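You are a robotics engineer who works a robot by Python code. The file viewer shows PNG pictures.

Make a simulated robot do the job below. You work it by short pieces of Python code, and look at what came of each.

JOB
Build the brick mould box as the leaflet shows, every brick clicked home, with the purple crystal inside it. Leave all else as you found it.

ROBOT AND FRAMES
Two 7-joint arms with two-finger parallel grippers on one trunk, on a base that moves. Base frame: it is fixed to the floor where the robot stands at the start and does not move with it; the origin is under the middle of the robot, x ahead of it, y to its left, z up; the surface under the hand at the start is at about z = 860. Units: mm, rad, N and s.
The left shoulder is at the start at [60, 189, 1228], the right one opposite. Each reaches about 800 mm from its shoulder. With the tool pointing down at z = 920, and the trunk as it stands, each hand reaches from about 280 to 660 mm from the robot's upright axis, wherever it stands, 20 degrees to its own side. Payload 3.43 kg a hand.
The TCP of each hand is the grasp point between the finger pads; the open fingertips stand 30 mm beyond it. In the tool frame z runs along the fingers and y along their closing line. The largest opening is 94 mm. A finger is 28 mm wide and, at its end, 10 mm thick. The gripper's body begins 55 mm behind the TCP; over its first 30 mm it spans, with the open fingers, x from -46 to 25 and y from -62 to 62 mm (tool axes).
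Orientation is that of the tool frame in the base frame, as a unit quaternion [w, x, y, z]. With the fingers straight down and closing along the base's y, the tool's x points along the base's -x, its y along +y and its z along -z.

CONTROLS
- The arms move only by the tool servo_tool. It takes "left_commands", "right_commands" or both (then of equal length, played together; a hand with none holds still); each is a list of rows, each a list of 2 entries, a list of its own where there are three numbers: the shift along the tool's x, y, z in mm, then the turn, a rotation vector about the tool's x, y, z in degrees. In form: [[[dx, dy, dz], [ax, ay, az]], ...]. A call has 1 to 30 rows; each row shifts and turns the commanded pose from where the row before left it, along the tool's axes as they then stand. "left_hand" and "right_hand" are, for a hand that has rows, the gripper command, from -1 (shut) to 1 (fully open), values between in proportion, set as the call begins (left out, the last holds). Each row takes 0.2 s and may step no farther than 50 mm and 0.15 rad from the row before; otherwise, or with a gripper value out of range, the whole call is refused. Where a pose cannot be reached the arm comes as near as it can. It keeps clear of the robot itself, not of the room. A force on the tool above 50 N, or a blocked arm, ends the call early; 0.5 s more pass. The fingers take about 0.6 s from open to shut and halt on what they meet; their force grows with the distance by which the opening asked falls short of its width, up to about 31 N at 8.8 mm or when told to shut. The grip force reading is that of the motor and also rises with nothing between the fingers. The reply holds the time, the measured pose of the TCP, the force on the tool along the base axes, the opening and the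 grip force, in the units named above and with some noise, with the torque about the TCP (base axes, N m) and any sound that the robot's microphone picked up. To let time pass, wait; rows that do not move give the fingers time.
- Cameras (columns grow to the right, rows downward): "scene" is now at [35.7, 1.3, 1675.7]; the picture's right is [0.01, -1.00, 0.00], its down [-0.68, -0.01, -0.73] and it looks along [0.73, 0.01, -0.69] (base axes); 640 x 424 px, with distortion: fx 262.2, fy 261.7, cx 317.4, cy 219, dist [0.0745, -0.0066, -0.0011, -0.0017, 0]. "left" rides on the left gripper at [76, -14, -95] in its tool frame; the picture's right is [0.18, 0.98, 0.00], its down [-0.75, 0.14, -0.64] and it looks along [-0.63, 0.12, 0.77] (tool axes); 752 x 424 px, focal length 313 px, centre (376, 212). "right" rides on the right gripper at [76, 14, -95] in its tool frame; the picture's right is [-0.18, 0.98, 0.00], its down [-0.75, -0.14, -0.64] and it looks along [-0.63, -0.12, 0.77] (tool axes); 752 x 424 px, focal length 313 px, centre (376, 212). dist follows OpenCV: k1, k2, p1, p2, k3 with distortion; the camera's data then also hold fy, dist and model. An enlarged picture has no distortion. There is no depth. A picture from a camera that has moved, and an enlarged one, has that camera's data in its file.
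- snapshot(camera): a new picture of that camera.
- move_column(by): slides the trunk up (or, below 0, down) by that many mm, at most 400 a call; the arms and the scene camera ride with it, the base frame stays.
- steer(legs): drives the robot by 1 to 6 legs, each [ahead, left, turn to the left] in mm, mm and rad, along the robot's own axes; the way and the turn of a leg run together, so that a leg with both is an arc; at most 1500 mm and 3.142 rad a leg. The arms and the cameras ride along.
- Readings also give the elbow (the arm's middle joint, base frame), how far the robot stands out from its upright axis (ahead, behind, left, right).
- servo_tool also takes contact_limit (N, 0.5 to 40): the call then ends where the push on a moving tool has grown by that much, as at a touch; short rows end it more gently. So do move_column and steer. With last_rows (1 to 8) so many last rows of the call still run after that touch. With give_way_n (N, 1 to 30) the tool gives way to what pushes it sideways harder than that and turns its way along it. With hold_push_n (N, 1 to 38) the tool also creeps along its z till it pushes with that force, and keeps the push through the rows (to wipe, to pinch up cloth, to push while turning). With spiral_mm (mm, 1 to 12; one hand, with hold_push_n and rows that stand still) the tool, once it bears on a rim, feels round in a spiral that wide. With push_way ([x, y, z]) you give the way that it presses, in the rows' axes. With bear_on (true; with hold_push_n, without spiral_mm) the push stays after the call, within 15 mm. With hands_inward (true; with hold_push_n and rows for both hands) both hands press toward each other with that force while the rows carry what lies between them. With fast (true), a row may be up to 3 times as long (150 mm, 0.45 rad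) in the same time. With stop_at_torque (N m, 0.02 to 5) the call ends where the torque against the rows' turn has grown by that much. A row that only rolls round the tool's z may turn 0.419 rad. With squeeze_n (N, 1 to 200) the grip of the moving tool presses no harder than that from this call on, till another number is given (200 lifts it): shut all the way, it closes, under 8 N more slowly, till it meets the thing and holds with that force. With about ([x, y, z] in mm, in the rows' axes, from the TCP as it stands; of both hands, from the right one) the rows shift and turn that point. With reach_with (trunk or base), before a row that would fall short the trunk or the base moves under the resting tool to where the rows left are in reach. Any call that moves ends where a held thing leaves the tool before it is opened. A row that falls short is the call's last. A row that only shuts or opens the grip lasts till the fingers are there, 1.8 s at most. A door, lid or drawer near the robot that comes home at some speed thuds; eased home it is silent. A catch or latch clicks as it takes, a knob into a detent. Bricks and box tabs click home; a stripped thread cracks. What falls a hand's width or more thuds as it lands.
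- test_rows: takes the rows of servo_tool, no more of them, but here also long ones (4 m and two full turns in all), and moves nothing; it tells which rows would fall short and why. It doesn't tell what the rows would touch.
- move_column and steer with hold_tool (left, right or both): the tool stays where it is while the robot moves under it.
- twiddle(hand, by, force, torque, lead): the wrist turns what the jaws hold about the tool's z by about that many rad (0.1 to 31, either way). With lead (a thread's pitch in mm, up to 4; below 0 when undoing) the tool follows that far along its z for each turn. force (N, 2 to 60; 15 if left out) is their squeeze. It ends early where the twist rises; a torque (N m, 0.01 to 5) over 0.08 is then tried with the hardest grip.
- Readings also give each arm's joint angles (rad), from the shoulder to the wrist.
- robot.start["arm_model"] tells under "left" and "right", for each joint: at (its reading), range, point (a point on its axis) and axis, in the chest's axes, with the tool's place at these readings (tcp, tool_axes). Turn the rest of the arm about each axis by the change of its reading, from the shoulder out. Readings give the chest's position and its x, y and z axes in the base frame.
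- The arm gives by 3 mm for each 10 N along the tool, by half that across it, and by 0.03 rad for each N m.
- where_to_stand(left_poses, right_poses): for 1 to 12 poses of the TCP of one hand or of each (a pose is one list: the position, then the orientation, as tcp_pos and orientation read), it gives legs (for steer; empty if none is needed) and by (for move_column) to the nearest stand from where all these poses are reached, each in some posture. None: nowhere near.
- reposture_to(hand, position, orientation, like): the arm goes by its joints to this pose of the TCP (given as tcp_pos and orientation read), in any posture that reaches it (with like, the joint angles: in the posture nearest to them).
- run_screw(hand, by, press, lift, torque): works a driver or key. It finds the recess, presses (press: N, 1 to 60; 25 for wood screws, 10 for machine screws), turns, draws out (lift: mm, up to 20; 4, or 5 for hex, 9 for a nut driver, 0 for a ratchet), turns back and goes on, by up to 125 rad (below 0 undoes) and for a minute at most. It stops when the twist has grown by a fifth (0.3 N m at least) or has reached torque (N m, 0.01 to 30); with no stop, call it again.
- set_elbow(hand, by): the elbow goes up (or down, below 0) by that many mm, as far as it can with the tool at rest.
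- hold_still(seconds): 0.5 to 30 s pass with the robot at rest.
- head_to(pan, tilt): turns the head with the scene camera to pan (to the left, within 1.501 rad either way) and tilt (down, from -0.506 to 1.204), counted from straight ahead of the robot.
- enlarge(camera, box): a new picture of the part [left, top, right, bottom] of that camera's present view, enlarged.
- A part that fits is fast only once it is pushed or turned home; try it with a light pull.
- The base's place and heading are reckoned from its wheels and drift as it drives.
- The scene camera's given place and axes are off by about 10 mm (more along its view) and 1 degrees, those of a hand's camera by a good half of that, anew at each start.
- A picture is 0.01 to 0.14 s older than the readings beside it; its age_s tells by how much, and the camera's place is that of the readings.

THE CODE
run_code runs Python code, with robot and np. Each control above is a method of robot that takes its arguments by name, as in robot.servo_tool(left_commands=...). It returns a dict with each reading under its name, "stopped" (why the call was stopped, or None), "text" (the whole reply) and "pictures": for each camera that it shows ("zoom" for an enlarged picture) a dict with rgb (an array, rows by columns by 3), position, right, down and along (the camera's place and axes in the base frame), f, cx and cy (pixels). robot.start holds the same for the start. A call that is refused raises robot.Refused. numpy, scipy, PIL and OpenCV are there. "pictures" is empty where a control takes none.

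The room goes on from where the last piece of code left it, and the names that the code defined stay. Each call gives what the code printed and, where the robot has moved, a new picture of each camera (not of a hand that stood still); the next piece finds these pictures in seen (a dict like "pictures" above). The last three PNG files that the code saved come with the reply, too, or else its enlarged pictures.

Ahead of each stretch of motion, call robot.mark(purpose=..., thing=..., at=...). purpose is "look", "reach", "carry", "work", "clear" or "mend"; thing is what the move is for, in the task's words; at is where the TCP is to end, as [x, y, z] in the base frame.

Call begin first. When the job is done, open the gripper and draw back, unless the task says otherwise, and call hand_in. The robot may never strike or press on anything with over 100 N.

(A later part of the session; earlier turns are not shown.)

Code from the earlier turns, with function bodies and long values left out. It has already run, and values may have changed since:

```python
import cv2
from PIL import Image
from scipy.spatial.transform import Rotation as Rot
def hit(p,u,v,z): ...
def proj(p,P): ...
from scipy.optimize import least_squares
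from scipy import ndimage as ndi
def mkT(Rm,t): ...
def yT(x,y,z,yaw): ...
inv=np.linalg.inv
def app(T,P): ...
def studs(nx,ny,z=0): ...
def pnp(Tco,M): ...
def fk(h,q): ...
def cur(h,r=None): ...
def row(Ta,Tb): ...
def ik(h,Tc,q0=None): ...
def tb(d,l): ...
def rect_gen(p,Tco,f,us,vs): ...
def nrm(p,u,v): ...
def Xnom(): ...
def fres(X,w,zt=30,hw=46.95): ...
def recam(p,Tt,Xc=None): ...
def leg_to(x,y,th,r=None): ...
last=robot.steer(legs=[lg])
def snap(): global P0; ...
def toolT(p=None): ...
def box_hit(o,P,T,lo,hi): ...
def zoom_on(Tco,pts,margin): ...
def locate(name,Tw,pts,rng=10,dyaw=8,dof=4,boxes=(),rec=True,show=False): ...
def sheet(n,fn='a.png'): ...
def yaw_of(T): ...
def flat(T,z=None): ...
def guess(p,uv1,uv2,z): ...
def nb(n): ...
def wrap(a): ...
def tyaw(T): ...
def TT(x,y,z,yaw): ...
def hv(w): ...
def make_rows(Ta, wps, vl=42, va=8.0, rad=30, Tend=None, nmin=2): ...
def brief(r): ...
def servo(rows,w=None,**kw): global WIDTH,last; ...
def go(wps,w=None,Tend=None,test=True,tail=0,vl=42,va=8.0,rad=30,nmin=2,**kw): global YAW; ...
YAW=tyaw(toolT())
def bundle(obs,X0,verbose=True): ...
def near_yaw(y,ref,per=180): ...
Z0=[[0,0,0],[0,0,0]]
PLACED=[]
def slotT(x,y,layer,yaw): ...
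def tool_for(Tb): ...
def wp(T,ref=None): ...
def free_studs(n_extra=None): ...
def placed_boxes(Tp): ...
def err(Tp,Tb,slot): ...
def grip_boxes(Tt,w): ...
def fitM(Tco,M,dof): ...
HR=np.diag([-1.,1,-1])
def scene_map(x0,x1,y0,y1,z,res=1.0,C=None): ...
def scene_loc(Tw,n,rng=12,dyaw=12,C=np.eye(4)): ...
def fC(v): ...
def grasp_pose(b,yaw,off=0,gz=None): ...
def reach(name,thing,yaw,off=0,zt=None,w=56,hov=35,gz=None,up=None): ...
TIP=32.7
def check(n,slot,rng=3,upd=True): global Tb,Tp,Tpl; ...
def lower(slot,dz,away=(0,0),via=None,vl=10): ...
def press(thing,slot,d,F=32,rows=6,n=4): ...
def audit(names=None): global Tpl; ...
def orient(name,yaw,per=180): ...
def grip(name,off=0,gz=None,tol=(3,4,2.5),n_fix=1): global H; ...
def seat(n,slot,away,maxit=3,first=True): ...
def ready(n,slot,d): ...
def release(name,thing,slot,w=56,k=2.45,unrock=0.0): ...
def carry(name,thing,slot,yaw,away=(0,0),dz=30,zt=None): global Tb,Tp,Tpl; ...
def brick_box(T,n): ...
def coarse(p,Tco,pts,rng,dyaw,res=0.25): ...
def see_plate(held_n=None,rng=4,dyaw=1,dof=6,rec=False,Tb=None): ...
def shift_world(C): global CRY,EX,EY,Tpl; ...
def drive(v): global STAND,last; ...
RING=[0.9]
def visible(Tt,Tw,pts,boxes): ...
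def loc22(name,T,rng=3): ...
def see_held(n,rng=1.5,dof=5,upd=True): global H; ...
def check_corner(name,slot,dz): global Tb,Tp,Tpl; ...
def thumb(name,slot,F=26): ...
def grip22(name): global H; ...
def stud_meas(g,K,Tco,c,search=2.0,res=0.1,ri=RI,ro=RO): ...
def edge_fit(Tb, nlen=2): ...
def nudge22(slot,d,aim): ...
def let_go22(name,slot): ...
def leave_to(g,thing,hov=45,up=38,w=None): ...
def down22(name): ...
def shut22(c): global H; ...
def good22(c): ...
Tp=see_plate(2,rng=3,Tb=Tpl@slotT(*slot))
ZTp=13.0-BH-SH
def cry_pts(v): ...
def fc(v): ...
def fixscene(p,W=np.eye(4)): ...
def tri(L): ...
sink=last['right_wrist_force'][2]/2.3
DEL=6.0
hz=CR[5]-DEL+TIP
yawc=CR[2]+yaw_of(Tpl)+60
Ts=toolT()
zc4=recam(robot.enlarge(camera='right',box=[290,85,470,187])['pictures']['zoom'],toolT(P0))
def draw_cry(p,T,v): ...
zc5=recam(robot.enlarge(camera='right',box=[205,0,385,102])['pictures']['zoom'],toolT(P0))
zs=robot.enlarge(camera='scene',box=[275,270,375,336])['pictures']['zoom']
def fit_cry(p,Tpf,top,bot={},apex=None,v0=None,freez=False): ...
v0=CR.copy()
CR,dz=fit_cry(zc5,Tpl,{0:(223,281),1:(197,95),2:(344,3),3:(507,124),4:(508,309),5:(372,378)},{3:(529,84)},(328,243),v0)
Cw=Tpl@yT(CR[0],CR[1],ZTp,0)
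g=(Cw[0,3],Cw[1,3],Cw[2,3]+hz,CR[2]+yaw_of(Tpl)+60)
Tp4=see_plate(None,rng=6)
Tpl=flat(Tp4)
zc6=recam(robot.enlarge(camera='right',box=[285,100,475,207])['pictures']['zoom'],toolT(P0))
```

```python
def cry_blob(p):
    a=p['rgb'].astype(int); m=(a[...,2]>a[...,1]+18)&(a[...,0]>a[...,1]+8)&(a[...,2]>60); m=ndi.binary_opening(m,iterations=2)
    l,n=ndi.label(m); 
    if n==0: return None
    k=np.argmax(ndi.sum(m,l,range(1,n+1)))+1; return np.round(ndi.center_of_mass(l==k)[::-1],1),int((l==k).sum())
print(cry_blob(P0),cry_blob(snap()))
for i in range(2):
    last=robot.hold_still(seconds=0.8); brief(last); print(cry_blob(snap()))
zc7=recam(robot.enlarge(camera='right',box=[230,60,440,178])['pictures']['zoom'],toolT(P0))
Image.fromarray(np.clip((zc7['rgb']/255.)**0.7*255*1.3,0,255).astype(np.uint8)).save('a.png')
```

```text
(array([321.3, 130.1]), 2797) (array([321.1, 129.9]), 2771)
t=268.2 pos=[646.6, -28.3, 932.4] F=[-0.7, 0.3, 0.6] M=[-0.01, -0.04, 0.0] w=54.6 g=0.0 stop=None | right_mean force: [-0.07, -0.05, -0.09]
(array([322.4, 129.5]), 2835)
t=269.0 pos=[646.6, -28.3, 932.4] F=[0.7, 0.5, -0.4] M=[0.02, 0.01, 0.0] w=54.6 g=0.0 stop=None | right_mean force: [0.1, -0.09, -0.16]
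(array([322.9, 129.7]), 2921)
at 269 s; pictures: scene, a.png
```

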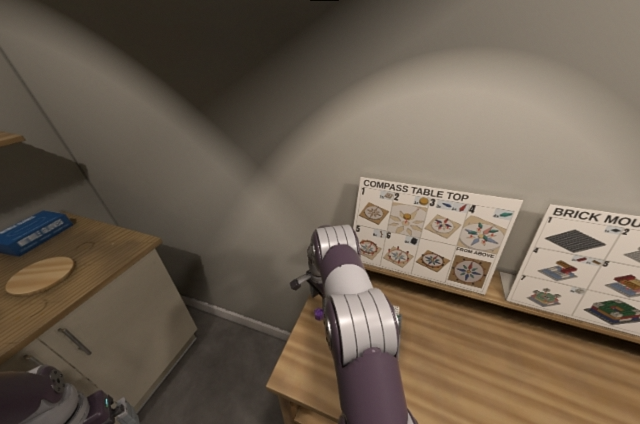

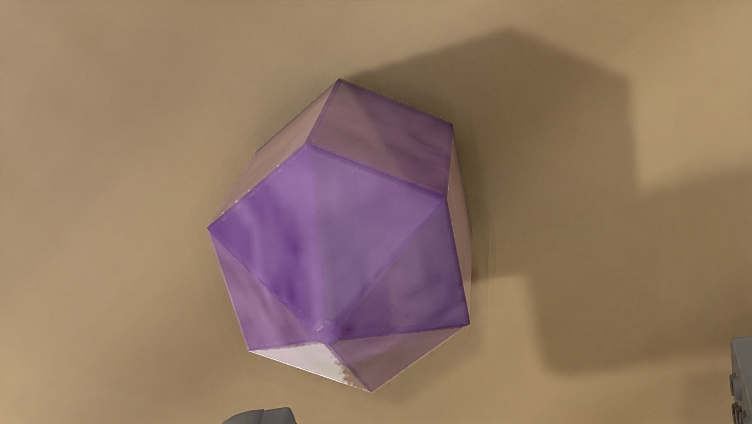

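```python
Tp4=see_plate(None,rng=4); Tpl=flat(Tp4); v0=CR.copy(); v0[0]-=30
CR,dz=fit_cry(zc7,Tpl,{0:(248,350),1:(208,229),2:(309,143),3:(447,196),4:(470,324),5:(371,392)},{1:(255,153),2:(339,79),3:(453,124)},(323,330),v0)
Cw=Tpl@yT(CR[0],CR[1],ZTp+dz,0); g=(Cw[0,3],Cw[1,3],Cw[2,3]+hz,CR[2]+yaw_of(Tpl)+60); print(g)
robot.mark(purpose='reach',thing='purple crystal',at=[float(q) for q in g[:3]])
go([(g[0],g[1],g[2]+20,g[3]),(g[0],g[1],g[2]+12,g[3])],tail=1,rad=5,vl=20)
Tp4=see_plate(None,rng=6); Tpl=flat(Tp4)
zc8=recam(robot.enlarge(camera='right',box=[275,105,475,218])['pictures']['zoom'],toolT(P0))
Image.fromarray(draw_cry(zc8,Tpl,CR)).save('a.png')
```

```text
plate: n=32/32 rms=0.070 sc=0.68 pos=[ 607.82 -223.26  867.54] eul=[ 0.06  0.18 -6.23]
fit [-1.3920e+01  1.9278e+02 -9.5880e+01  1.2000e-01] max px 2.5
(np.float64(614.9141459490467), np.float64(-30.116898359686786), np.float64(911.5889710915338), np.float64(-42.11642961663749))
t=270.1 pos=[613.7, -29.5, 922.1] F=[-0.1, 0.0, 0.0] M=[0.02, 0.02, 0.01] w=54.6 g=0.1 stop=None | right joints allow a turn about the tool's z of: [1.745, -4.014]
plate: n=22/22 rms=0.079 sc=0.66 pos=[ 607.26 -223.48  867.58] eul=[-0.1   0.16 -6.3 ]
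[[305.0, 243.0], [280.0, 145.0], [369.0, 74.0], [482.0, 113.0], [495.0, 215.0], [408.0, 275.0]] [[289.0, 358.0], [257.0, 247.0], [365.0, 166.0], [502.0, 211.0], [516.0, 326.0], [412.0, 393.0]] [[390.0, 358.0]]
at 270 s; pictures: scene, right, a.png
```

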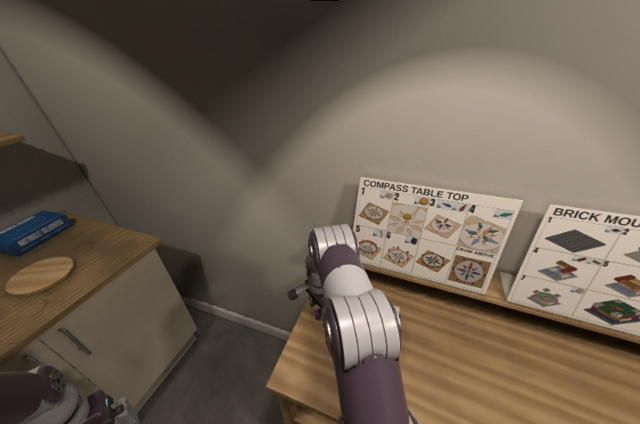

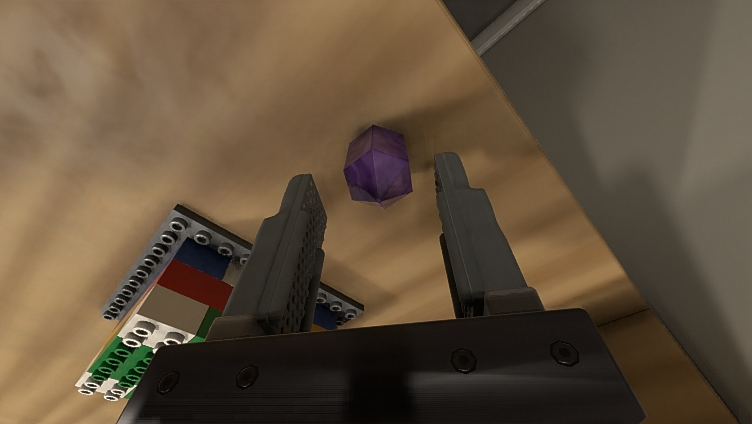

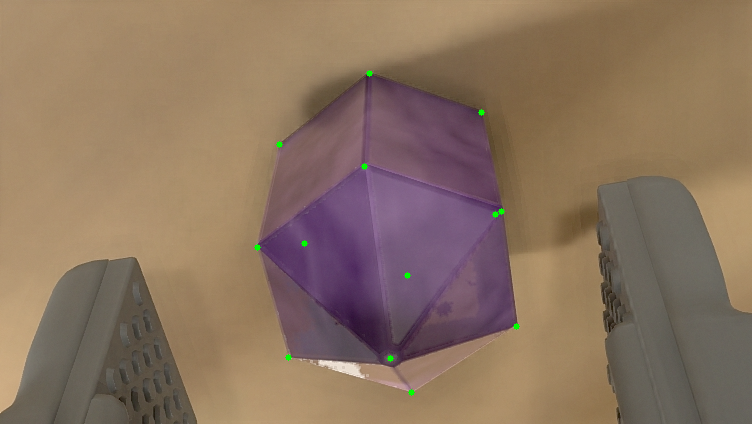

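```python
Cw=Tpl@yT(CR[0],CR[1],ZTp,0); g=(Cw[0,3],Cw[1,3],Cw[2,3]+hz,CR[2]+yaw_of(Tpl)+60)
go([g],vl=8,tail=1)
Tp4=see_plate(None,rng=4); Tpl=flat(Tp4); Cw=Tpl@yT(CR[0],CR[1],ZTp,0); cb=app(inv(toolT(P0)),Cw[:3,3]); print('base in tool',cb.round(2),'want',hz)
assert abs(cb[2]-hz)<2 and abs(cb[0])<3
servo([Z0],w=0,squeeze_n=20)
zc9=recam(robot.enlarge(camera='right',box=[275,115,475,228])['pictures']['zoom'],np.eye(4))
HC=mkT(HR,[cb[0],-0.2,cb[2]])@yT(0,0,-ZTp,0); vc=CR.copy(); vc[:3]=[0,0,-60]
Image.fromarray(draw_cry(zc9,HC,vc)).save('a.png')
```

```text
t=271.2 pos=[615.8, -29.4, 911.1] F=[-1.1, -0.1, -0.1] M=[0.02, 0.01, 0.01] w=54.6 g=0.0 stop=None | right joints allow a turn about the tool's z of: [1.745, -4.014]
plate: n=23/23 rms=0.070 sc=0.66 pos=[ 607.09 -224.03  868.4 ] eul=[-0.04 -0.01 -6.34]
base in tool [4.700e-01 4.000e-02 5.404e+01] want 54.63211164941019
t=272.1 pos=[615.1, -29.3, 912.7] F=[-1.0, 0.3, 0.2] M=[0.0, 0.0, 0.01] w=35.2 g=14.7 stop=None | right_mean force: [0.04, -0.27, 0.05] | right joints allow a turn about the tool's z of: [1.745, -4.014]
[[292.0, 242.0], [265.0, 140.0], [359.0, 66.0], [478.0, 107.0], [492.0, 213.0], [401.0, 275.0]] [[273.0, 367.0], [238.0, 253.0], [352.0, 169.0], [497.0, 216.0], [513.0, 335.0], [403.0, 403.0]] [[378.0, 373.0]]
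at 272 s; pictures: scene, right, a.png
```

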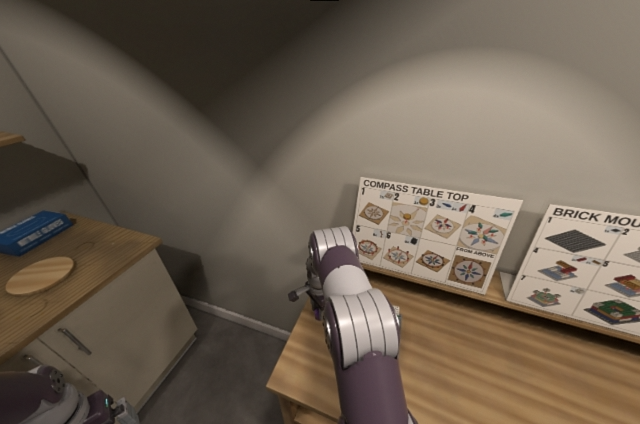

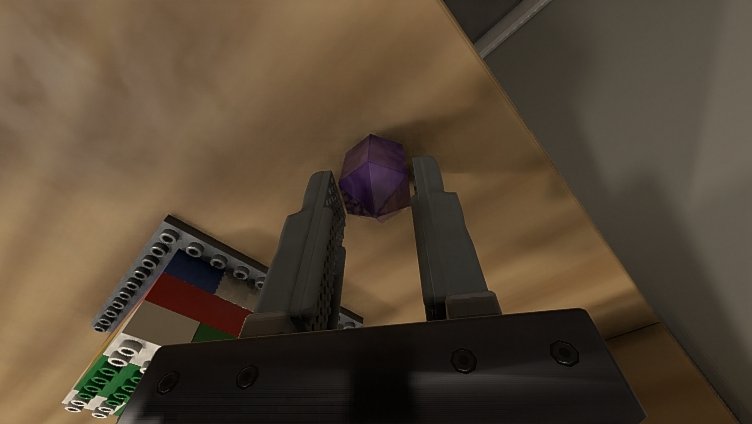

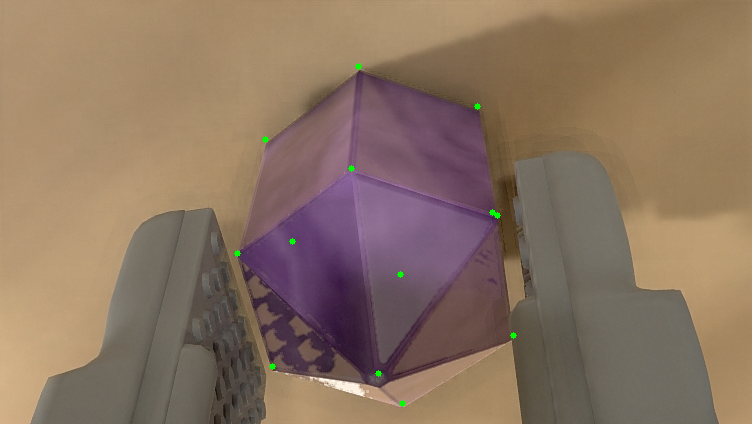

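```python
servo([Z0]*3)
zc9=recam(robot.enlarge(camera='right',box=[275,115,475,228])['pictures']['zoom'],np.eye(4))
Image.fromarray(draw_cry(zc9,HC,vc)).save('a.png')
```

```text
t=272.8 pos=[615.2, -29.3, 912.7] F=[-1.1, -0.2, 0.8] M=[-0.03, 0.02, 0.0] w=34.5 g=18.1 stop=None | right_mean force: [-0.32, -0.34, 0.5] | right joints allow a turn about the tool's z of: [1.745, -4.014]
[[292.0, 242.0], [265.0, 140.0], [359.0, 66.0], [478.0, 107.0], [492.0, 213.0], [401.0, 275.0]] [[273.0, 367.0], [238.0, 253.0], [352.0, 169.0], [497.0, 216.0], [513.0, 335.0], [403.0, 403.0]] [[378.0, 373.0]]
at 273 s; pictures: scene, a.png
```

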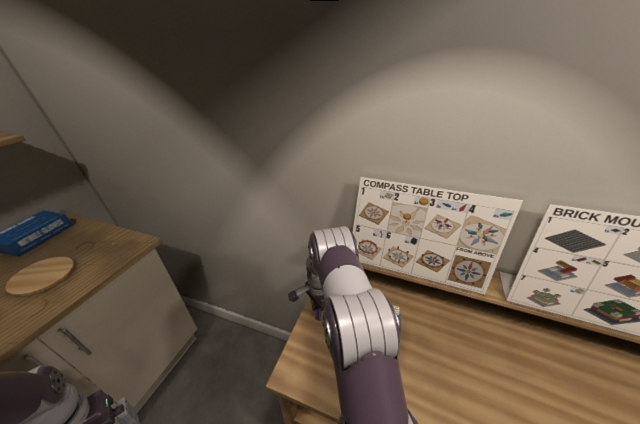

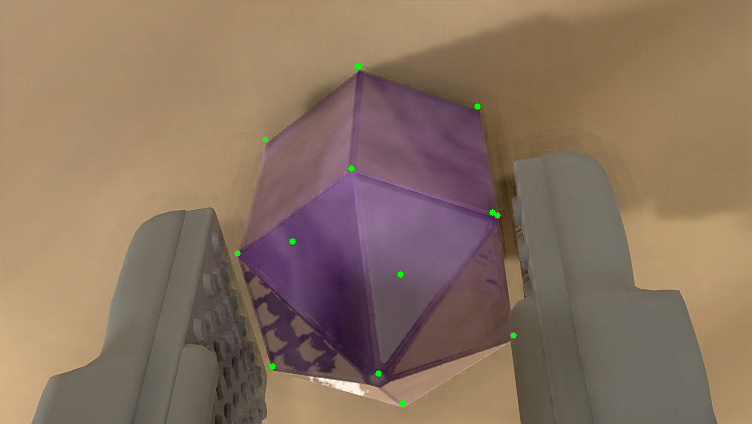

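```python
tgt=Tpl@yT(0,0,0,0)
robot.mark(purpose='carry',thing='purple crystal',at=[float(tgt[0,3]),float(tgt[1,3]),float(tgt[2,3]+57)])
servo([[[0,0,-5],[0,0,0]],[[0,0,-8],[0,0,0]]])
zc9=recam(robot.enlarge(camera='right',box=[275,115,475,228])['pictures']['zoom'],np.eye(4))
Image.fromarray(draw_cry(zc9,HC,vc)).save('a.png')
```

```text
t=273.7 pos=[614.9, -29.8, 925.1] F=[-0.3, 0.7, -1.8] M=[0.02, 0.0, 0.02] w=34.5 g=18.0 stop=None | right joints allow a turn about the tool's z of: [1.745, -4.014]
[[292.0, 242.0], [265.0, 140.0], [359.0, 66.0], [478.0, 107.0], [492.0, 213.0], [401.0, 275.0]] [[273.0, 367.0], [238.0, 253.0], [352.0, 169.0], [497.0, 216.0], [513.0, 335.0], [403.0, 403.0]] [[378.0, 373.0]]
at 274 s; pictures: scene, right, a.png
```

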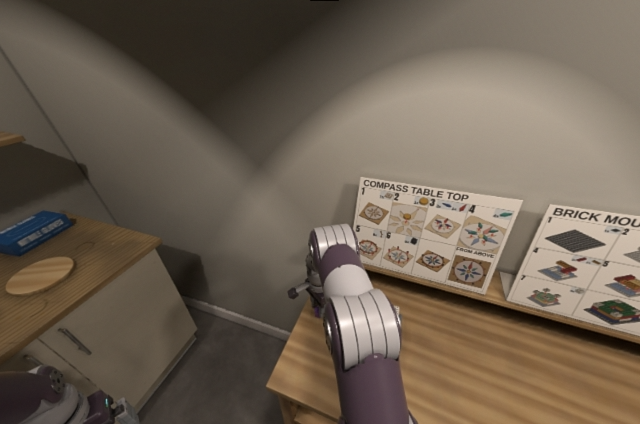

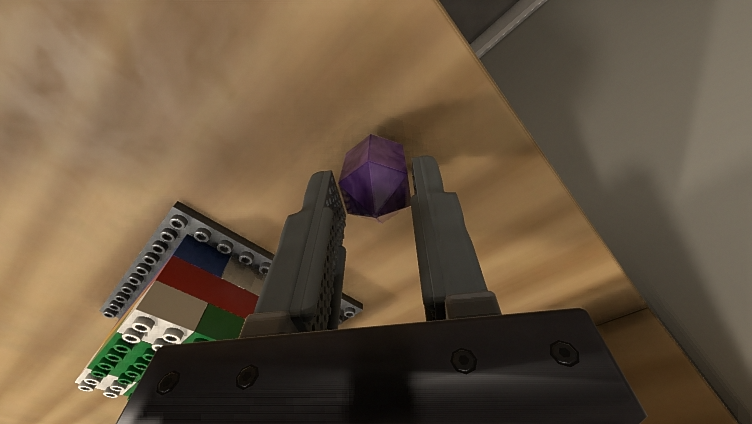

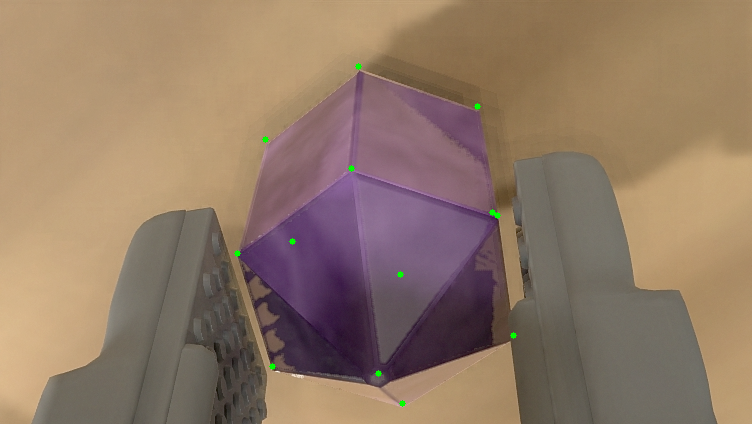

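```python
CB=54.04; Ts=toolT(); yw=yaw_of(Tpl); c0=Tpl[:3,3]
go([(Ts[0,3],Ts[1,3],c0[2]+CB+74,YAW),(c0[0],c0[1],c0[2]+CB+80,yw),(c0[0],c0[1],c0[2]+CB+42,yw)],tail=1,rad=22,vl=36)
def cry_check():
    global Tp,Tpl
    Tt=toolT(P0); Tp=locate('plate',Tpl,free_studs(),rng=5,dyaw=1,dof=6,boxes=placed_boxes(Tpl)+[(Tt,[-19,-19,10],[19,19,55])],rec=False); Tpl=flat(Tp)
    D=inv(Tp)@Tt; print('  tips',app(D,[0,-0.25,TIP]).round(2),'step',app(D,[0,-0.25,3.4]).round(2),'crystal base',app(D,[0.5,-0.25,CB]).round(2),'yaw',round(tyaw(D),2)); return D
D=cry_check(); sheet(1)
```

```text
t=276.3 pos=[608.6, -221.9, 964.2] F=[0.5, 0.6, -1.4] M=[0.02, 0.05, 0.0] w=34.5 g=18.3 stop=None | right joints allow a turn about the tool's z of: [2.793, -2.967]
plate: n=33/33 rms=0.081 sc=0.64 pos=[ 607.37 -223.27  867.02] eul=[-0.04  0.13 -6.29]
  tips [-4.600e-01 -6.000e-02  6.489e+01] step [-4.100e-01 -9.000e-02  9.419e+01] crystal base [-9.900e-01 -3.000e-02  4.355e+01] yaw -0.36
at 276 s; pictures: scene, right, a.png
```

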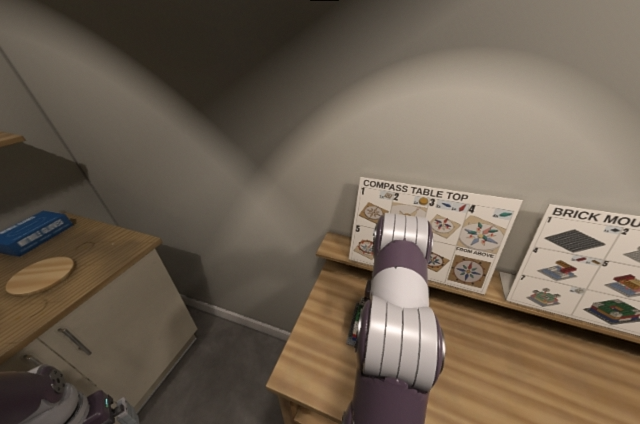

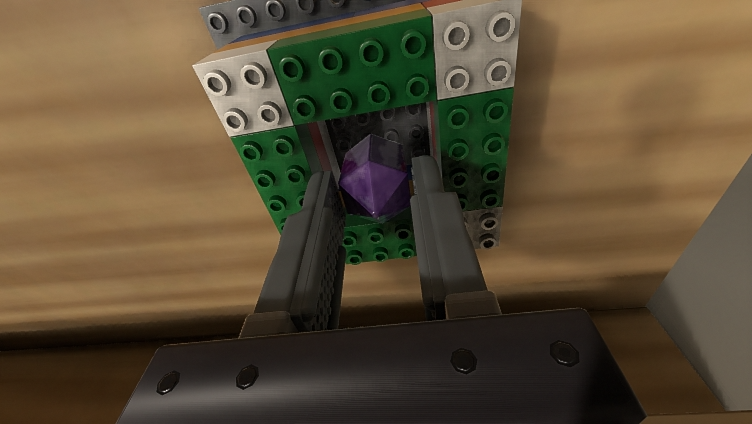

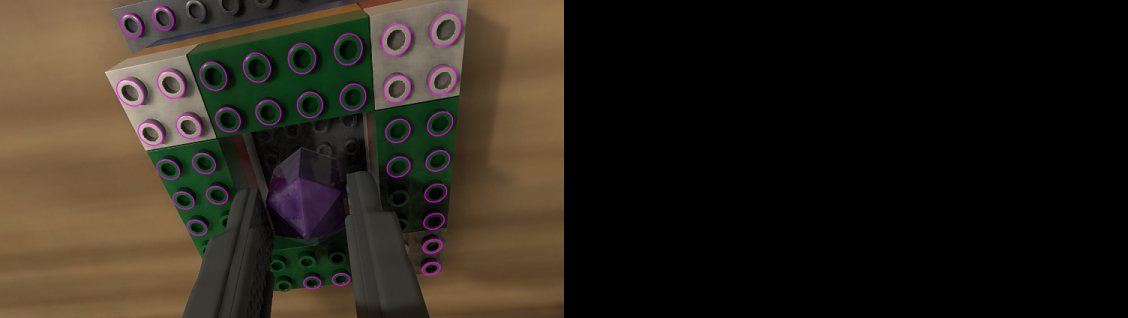

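```python
Rt=toolT(P0)[:3,:3].T@Tp[:3,:3]; tot=Rt@np.array([0.6,0.05,-40.2]); fr=np.array([4,5,5,5,5,5,4,3,2,1.2,1.0]); fr/=fr.sum()
servo([[[float(q) for q in tot*f],[0,0,0]] for f in fr]+[Z0],contact_limit=3)
D=cry_check(); sheet(1)
```

```text
t=279.3 pos=[608.1, -223.0, 924.8] F=[0.2, 0.1, 1.0] M=[-0.1, -0.03, -0.03] w=34.5 g=18.8 stop=stopped in row 12 (right hand): the force on the tool changed by as much as was asked; the commanded pose now lies on the row's line, as far along as the tool got | right joints allow a turn about the tool's z of: [2.793, -2.967] | stopped in row 12 (right hand): the force on the tool changed by as much as was asked; the commanded pose now lies on the row's line, as far along as the tool got
plate: n=34/34 rms=0.081 sc=0.62 pos=[ 607.05 -222.29  867.2 ] eul=[ 0.05  0.14 -6.32]
  tips [ 1.3  -1.61 24.39] step [ 1.34 -1.61 53.69] crystal base [ 0.76 -1.61  3.05] yaw -0.38
at 279 s; pictures: scene, right, a.png
```

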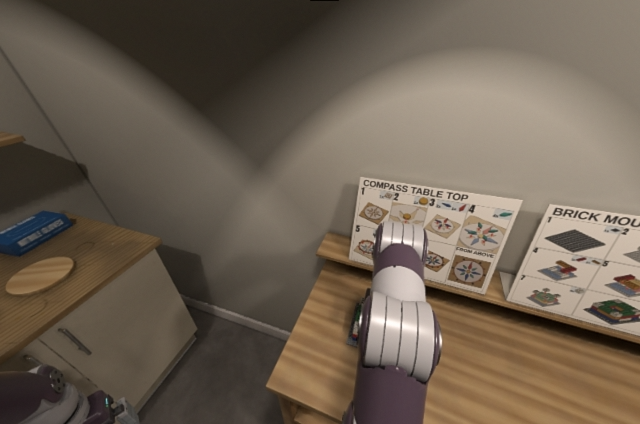

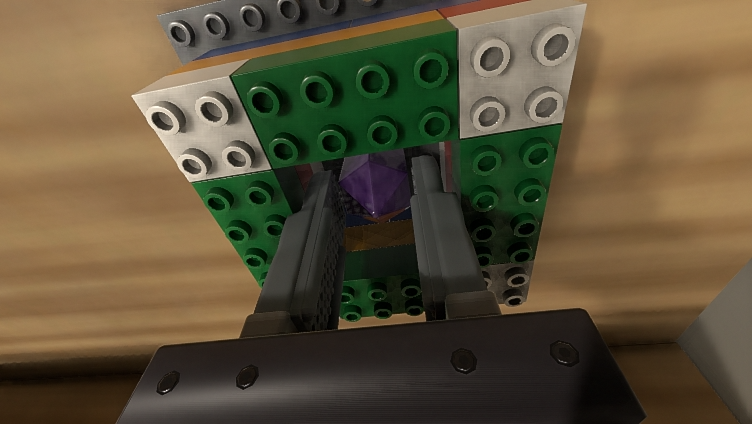

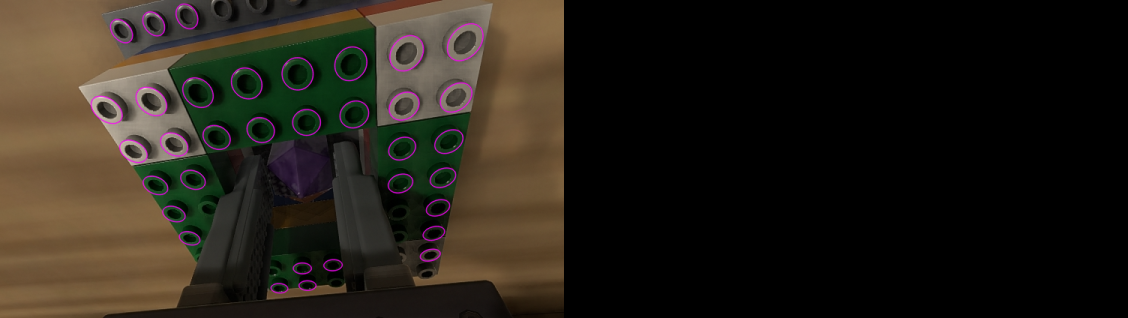

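```python
Rt=toolT(P0)[:3,:3].T@Tp[:3,:3]; c=Rt@np.array([-0.5,1.6,0.7])
servo([[[float(q) for q in c],[0,0,0]],Z0])
D=cry_check()
robot.mark(purpose='clear',thing='purple crystal',at=[float(Tpl[0,3]),float(Tpl[1,3]),1020.])
servo([Z0,Z0],w=38.6,squeeze_n=200)
D=cry_check()
r=robot.enlarge(camera='right',box=[270,120,480,238])
```

```text
t=279.9 pos=[607.6, -222.8, 925.4] F=[-0.1, 0.8, -1.7] M=[0.0, 0.03, -0.02] w=34.5 g=17.9 stop=None | right joints allow a turn about the tool's z of: [2.793, -2.967]
plate: n=33/33 rms=0.078 sc=0.62 pos=[ 606.64 -222.33  868.24] eul=[ 0.03  0.13 -6.27]
  tips [ 0.43 -0.35 25.13] step [ 0.52 -0.39 54.43] crystal base [-0.13 -0.31  3.79] yaw -0.4
t=280.5 pos=[607.7, -222.9, 925.6] F=[-1.4, -0.9, 0.5] M=[-0.05, -0.02, -0.02] w=38.7 g=0.0 stop=None | right_mean force: [-0.46, -0.25, 0.47] | right joints allow a turn about the tool's z of: [2.793, -2.967] | heard: pop, pop, pop
plate: n=20/32 rms=0.043 sc=0.62 pos=[ 606.78 -222.82  868.05] eul=[-0.01  0.16 -6.28]
  tips [3.600e-01 1.000e-02 2.553e+01] step [ 4.700e-01 -4.000e-02  5.483e+01] crystal base [-0.22  0.05  4.2 ] yaw -0.43
at 281 s; pictures: scene, right, 1139_zoom.png, 1142_zoom.png, 1143_zoom.png
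```

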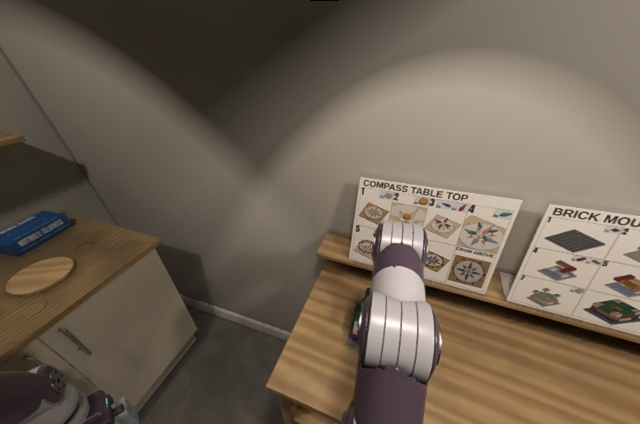

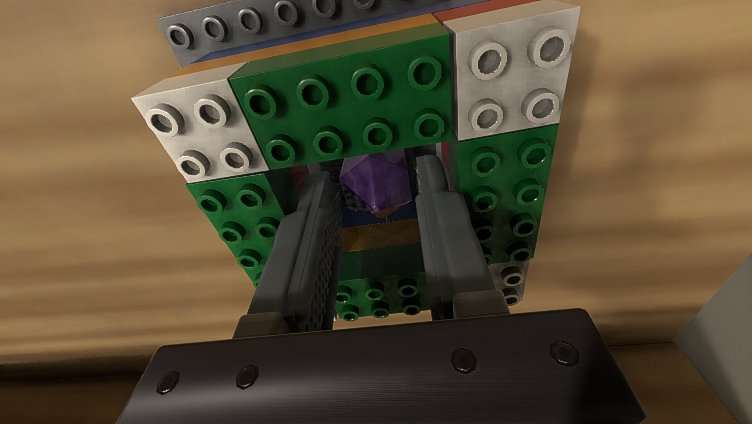

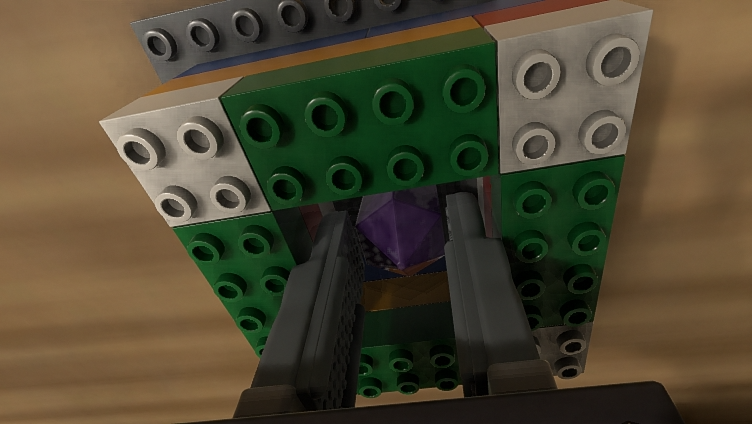

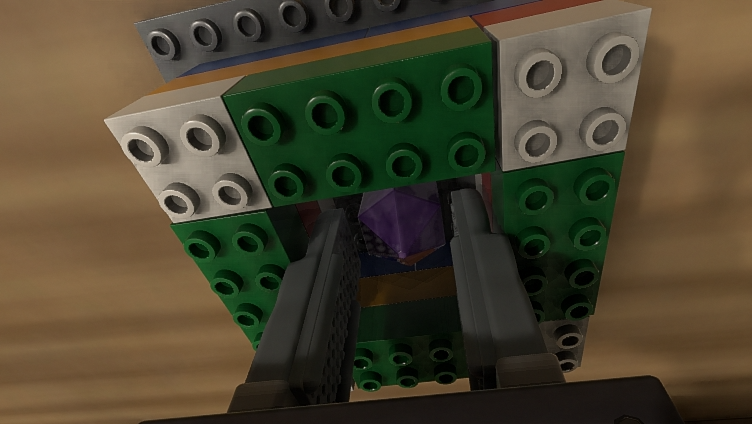

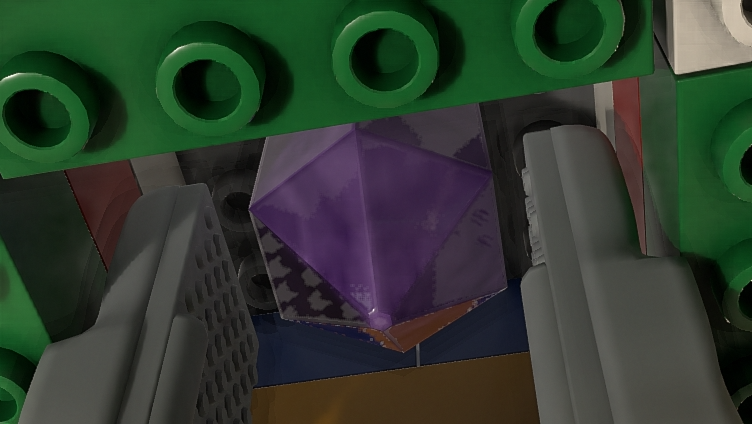

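```python
def audit6(Tref,names=None,rng=3,extra=[]):
    pts=free_studs(); bx=placed_boxes(Tref)+extra; out={}
    for (nm,n,x,y,l,yw) in PLACED:
        if names and nm not in names: continue
        S_=slotT(x,y,l,yw); q=studs(n,2); keep=[any(np.abs(pts-c).max(1)<0.5) for c in app(S_,q)]
        if sum(keep)<2: continue
        Tb=locate(nm,Tref@S_,q[keep],rng=rng,dyaw=2,dof=6,boxes=[b for b,p_ in zip(bx,PLACED) if p_[0]!=nm]+extra,rec=False)
        if Tb is not None:
            E=inv(Tref)@Tb@inv(yT(0,0,0,yw)); out[nm]=E
            print('    ->',nm,'d',(E[:3,3]-S_[:3,3]).round(2),'tilt (plate axes)',Rot.from_matrix(E[:3,:3]).as_rotvec(degrees=True).round(2))
    return out
snap(); RING[0]=0.5
A=audit6(Tp); RING[0]=0.9; sheet(6)
print(last['text'])
```

```text
gr1: n=6/6 rms=0.024 sc=0.63 pos=[ 612.18 -173.56  926.28] eul=[-1.67  0.04 -5.92]
    -> gr1 d [-0.17  1.54  0.64] tilt (plate axes) [-1.66 -0.12  0.36]
gr4: n=4/4 rms=0.002 sc=0.64 pos=[ 601.5  -272.29  926.18] eul=[ 2.09  0.03 -5.97]
    -> gr4 d [ 0.   -1.76  0.53] tilt (plate axes) [ 2.1  -0.12  0.31]
gr2: n=5/5 rms=0.008 sc=0.71 pos=[ 654.28 -227.82  925.98] eul=[ 1.900e-01 -5.000e-02  8.381e+01]
    -> gr2 d [-0.39  0.22  0.46] tilt (plate axes) [0.06 0.03 0.09]
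gr3: n=8/8 rms=0.014 sc=0.71 pos=[ 559.27 -217.51  925.8 ] eul=[6.000e-02 6.000e-02 8.375e+01]
    -> gr3 d [0.04 0.07 0.01] tilt (plate axes) [-0.05 -0.09  0.03]
w22d: n=4/4 rms=0.002 sc=0.64 pos=[ 554.07 -265.32  925.7 ] eul=[-0.1  -0.02 -6.2 ]
    -> w22d d [ 0.1  -0.02 -0.08] tilt (plate axes) [-0.09 -0.18  0.08]
w22b: n=4/4 rms=0.006 sc=0.67 pos=[ 564.64 -168.59  925.91] eul=[-1.52 -0.23 -6.04]
    -> w22b d [0.02 1.29 0.14] tilt (plate axes) [-1.51 -0.39  0.24]
w22c not visible
w22a not visible
clock: 280.5
left_tcp_pos: [174.8, 308.5, 1040.3]
left_orientation: [-0.001, -0.409, 0.912, 0.001]
left_wrist_force: [-0.1, -0.2, 0.2]
left_mean force: [0.18, -0.11, -0.23]
left_ft_torque: [-0.01, 0.03, 0.01]
left_width: 93.9
left_grip_force: 0.0
left_joint angles: [-0.026, 0.442, 0.279, 1.918, 0.0, 0.503, 0.026]
left_elbow: [62.1, 189.6, 1466.7]
right_tcp_pos: [607.7, -222.9, 925.6]
right_orientation: [-0.002, 0.056, 0.998, 0.001]
right_wrist_force: [-1.4, -0.9, 0.5]
right_mean force: [-0.46, -0.25, 0.47]
right_ft_torque: [-0.05, -0.02, -0.02]
right_width: 38.7
right_grip_force: 0.0
right_joint angles: [0.89, 0.627, 0.677, 1.408, 0.003, 0.436, 0.065]
right_elbow: [465.8, -215.2, 1362.3]
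right joints allow a turn about the tool's z of: [2.793, -2.967]
trunk travel left (down, up): [-798.0, 192.0]
robot x, y, heading: [26.2, -126.2, 0.843]
stands out: [467.0, 262.0, 264.0, 555.0]
chest position: [29.5, -123.8, 1225.5]
chest axes: [[0.6641, 0.7476, -0.0013], [-0.7476, 0.6641, 0.0009], [0.0015, 0.0004, 1.0]]
head pan, tilt: [-0.648, 0.651]
heard: pop, pop, pop
at 281 s; pictures: a.png
```

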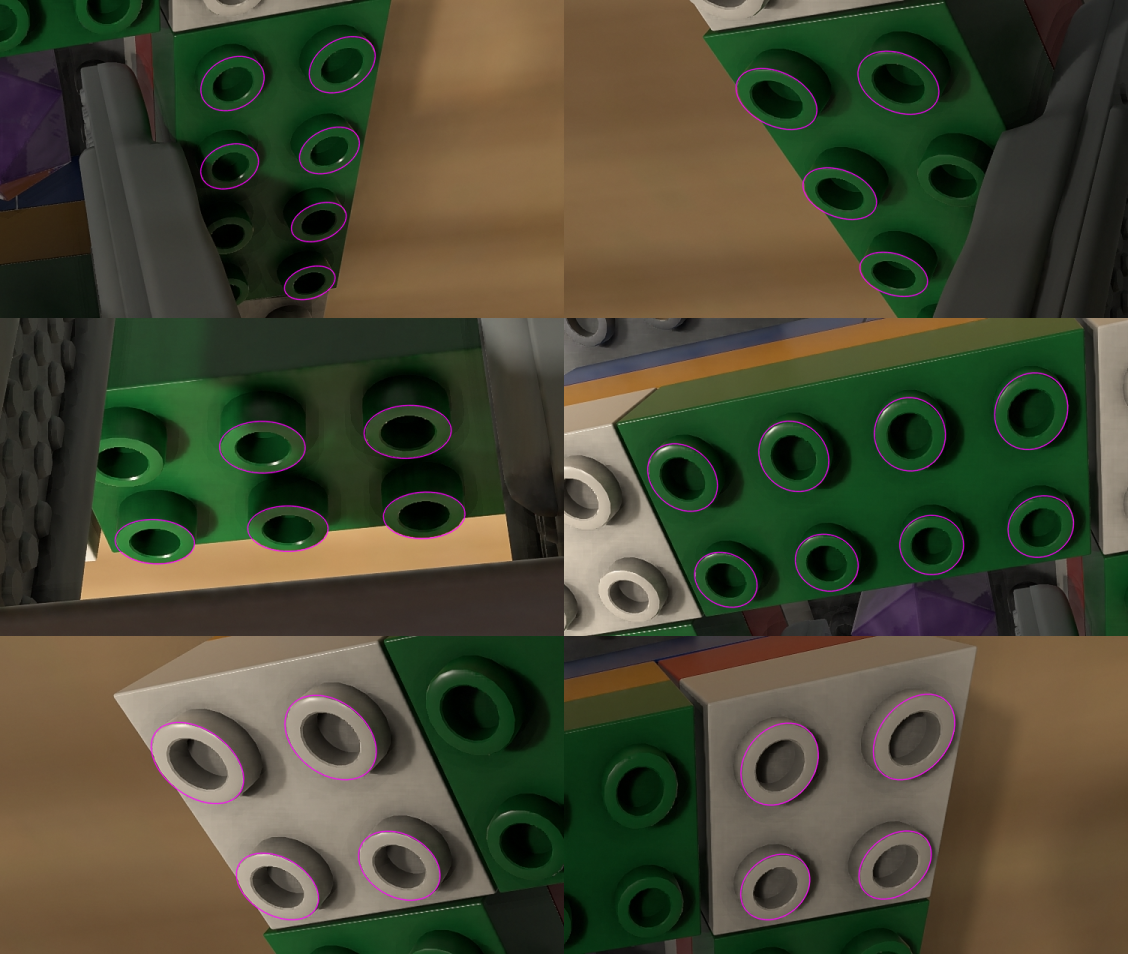

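```python
Rt=toolT(P0)[:3,:3].T@Tp[:3,:3]; tot=Rt@np.array([0,0,46.]); fr=np.array([3,5,7,8,9,8,6.]); fr/=fr.sum()
servo([[[float(q) for q in tot*f],[0,0,0]] for f in fr]+[Z0])
good=free_studs(); good=good[(good[:,2]==0)|((good[:,0]<-30)&(good[:,1]<30))]
Tp=locate('plate',Tpl,good,rng=5,dyaw=1,dof=6,boxes=placed_boxes(Tpl)+[(Tpl,[-18,-18,0],[18,18,43])],rec=False); Tpl=flat(Tp)
RING[0]=0.5; A=audit6(Tp); RING[0]=0.9
r=robot.enlarge(camera='right',box=[170,0,540,290])
```

```text
t=282.5 pos=[609.1, -223.1, 971.6] F=[0.5, 0.0, 0.5] M=[0.01, -0.02, 0.02] w=38.8 g=0.2 stop=None | right joints allow a turn about the tool's z of: [2.793, -2.967] | heard: pop, pop
plate: n=17/17 rms=0.032 sc=0.64 pos=[ 608.03 -223.35  868.35] eul=[-0.07  0.23 -6.31]
gr1: n=7/7 rms=0.021 sc=0.69 pos=[ 613.48 -174.08  926.66] eul=[-1.91 -0.04 -6.01]
    -> gr1 d [-0.23  1.5   0.77] tilt (plate axes) [-1.84 -0.28  0.29]
gr4: n=5/5 rms=0.008 sc=0.66 pos=[ 602.56 -272.64  926.9 ] eul=[ 1.9   0.24 -6.14]
    -> gr4 d [-0.26 -1.66  0.88] tilt (plate axes) [1.96 0.01 0.17]
gr2: n=6/6 rms=0.023 sc=0.68 pos=[ 655.82 -228.43  926.16] eul=[3.200e-01 7.000e-02 8.368e+01]
    -> gr2 d [-0.17  0.14  0.4 ] tilt (plate axes) [-0.    0.09 -0.01]
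gr3: n=8/8 rms=0.007 sc=0.73 pos=[ 560.56 -217.99  926.25] eul=[-1.600e-01 -4.000e-02  8.374e+01]
    -> gr3 d [-0.    0.04  0.1 ] tilt (plate axes) [ 0.11 -0.38  0.05]
w22d: n=4/4 rms=0.004 sc=0.66 pos=[ 555.3  -265.76  926.14] eul=[-0.1   0.12 -6.27]
    -> w22d d [ 0.02 -0.01 -0.06] tilt (plate axes) [-0.03 -0.11  0.04]
w22b: n=4/4 rms=0.006 sc=0.72 pos=[ 565.93 -169.08  926.18] eul=[-1.41 -0.28 -6.03]
    -> w22b d [-0.05  1.25  0.09] tilt (plate axes) [-1.35 -0.51  0.28]
w22c not visible
w22a not visible
at 283 s; pictures: scene, right, 1159_zoom.png, 1160_zoom.png, 1161_zoom.png
```

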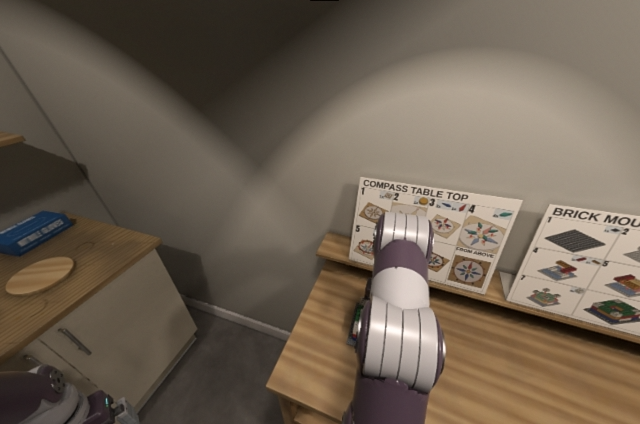

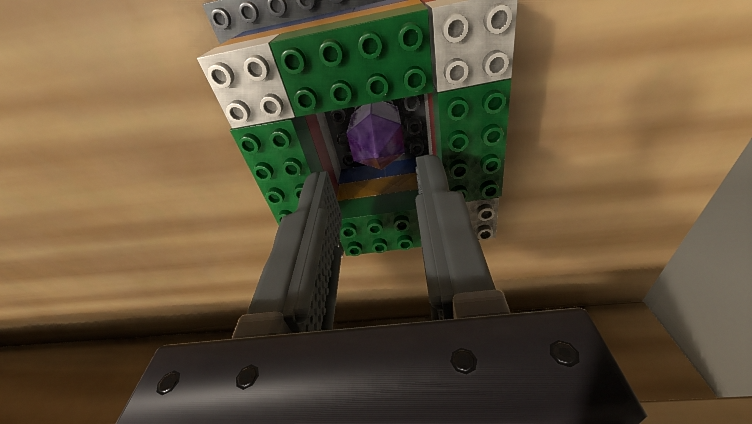

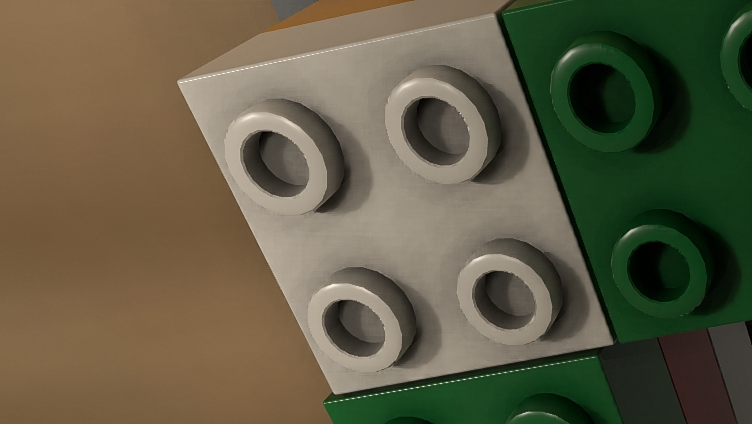

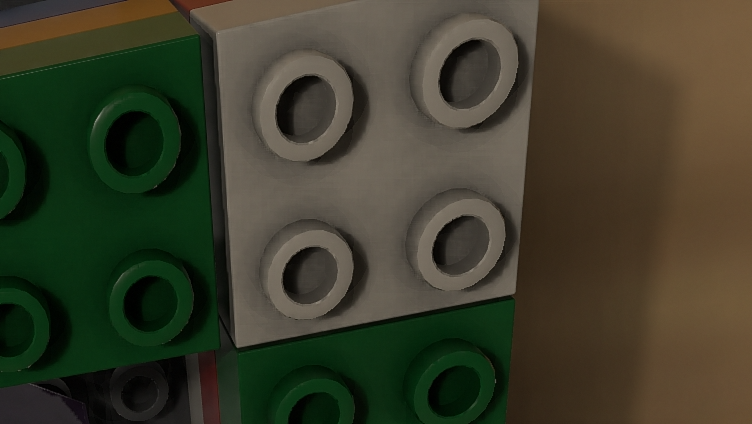

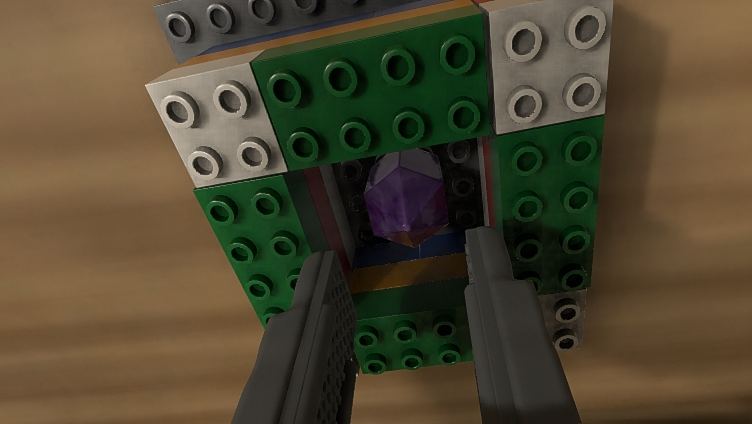

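```python
def over(x,y,thing,h=5.0,w=None,lift=9):
    global Tp,Tpl
    Ts=toolT(); sink=max(0,last['right_wrist_force'][2])/2.3; sink=sink if sink>1.5 else 0
    p=app(Tpl,[x,y,57.6+TIP+h]); zt=max(Ts[2,3],Tpl[2,3]+57.6+TIP+h+lift)+sink
    robot.mark(purpose='mend',thing=thing,at=[float(p[0]),float(p[1]),float(p[2]-h)])
    W=([(Ts[0,3],Ts[1,3],zt,YAW)] if zt>Ts[2,3]+3 else [])+[(p[0],p[1],zt,yaw_of(Tpl)),(p[0],p[1],p[2]+sink,yaw_of(Tpl))]
    go(W,w=w,rad=6,vl=22,tail=1)
    Tp=locate('plate',Tpl,free_studs(),rng=4,dyaw=1,dof=6,boxes=placed_boxes(Tpl)+[(Tpl,[-18,-18,0],[18,18,43])],rec=False); Tpl=flat(Tp)
    t=app(inv(Tp)@toolT(P0),[0,-0.25,TIP]); print('  tips',t.round(2)); return t
def push(inward=(0,0),F=36,rows=7):
    c=toolT(P0)[:3,:3].T@Tp[:3,:3]@np.array([inward[0],inward[1],0]); R_=[Z0]*rows
    R_[2]=[[float(c[0]),float(c[1]),0],[0,0,0]]
    r=servo(R_,hold_push_n=F); return r['text'].count('click')
t=over(-2,45.5,'left wall of the box',w=4)
push((0,-1.5))
RING[0]=0.5; A=audit6(Tp); RING[0]=0.9
```

```text
t=283.9 pos=[610.2, -178.1, 964.7] F=[0.4, 1.0, -0.7] M=[-0.01, -0.01, -0.03] w=3.7 g=0.1 stop=None | right joints allow a turn about the tool's z of: [2.793, -3.142]
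plate: n=29/48 rms=0.068 sc=0.61 pos=[ 606.2  -223.42  866.89] eul=[-0.02  0.15 -6.3 ]
  tips [-1.95 45.52 63.22]
t=285.6 pos=[609.9, -177.3, 957.5] F=[-0.6, -2.3, 37.9] M=[0.02, 0.3, -0.03] w=4.2 g=1.5 stop=None | right_mean force: [-0.77, -1.67, 33.68] | right joints allow a turn about the tool's z of: [2.793, -3.142] | heard: click, click
gr1: n=2/2 rms=0.173 sc=0.70 pos=[ 613.55 -176.2   924.47] eul=[-0.02  0.15 -6.07]
    -> gr1 d [ 1.99 -0.27 -0.  ] tilt (plate axes) [-0.    0.    0.22]
gr4: n=8/8 rms=0.009 sc=0.67 pos=[ 601.86 -273.31  926.83] eul=[ 2.09  0.01 -6.02]
    -> gr4 d [ 1.01 -2.08  2.33] tilt (plate axes) [ 2.11 -0.13  0.28]
gr2: n=3/3 rms=0.157 sc=0.68 pos=[ 657.05 -230.57  924.35] eul=[1.500e-01 2.000e-02 8.361e+01]
    -> gr2 d [ 3.19 -1.55 -0.  ] tilt (plate axes) [-0.    0.   -0.09]
gr3: n=8/8 rms=0.021 sc=0.70 pos=[ 559.69 -218.51  926.52] eul=[ 5.000e-02 -2.000e-02  8.372e+01]
    -> gr3 d [ 1.09 -0.24  1.91] tilt (plate axes) [ 0.04 -0.1   0.01]
w22d: n=4/4 rms=0.002 sc=0.67 pos=[ 554.42 -266.22  926.5 ] eul=[ 0.01  0.08 -6.24]
    -> w22d d [ 1.08 -0.24  1.87] tilt (plate axes) [ 0.03 -0.07  0.05]
w22b: n=4/4 rms=0.002 sc=0.71 pos=[ 564.89 -170.87  926.4 ] eul=[-0.22 -0.12 -6.21]
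    -> w22b d [ 1.03 -0.31  1.81] tilt (plate axes) [-0.2  -0.26  0.09]
w22c: n=4/4 rms=0.002 sc=0.66 pos=[ 649.61 -278.21  926.84] eul=[ 1.87  0.03 -5.99]
    -> w22c d [ 1.   -1.72  2.46] tilt (plate axes) [ 1.89 -0.11  0.31]
w22a not visible
at 286 s; pictures: scene, right, left, 1175_zoom.png, 1176_zoom.png, 1177_zoom.png
```

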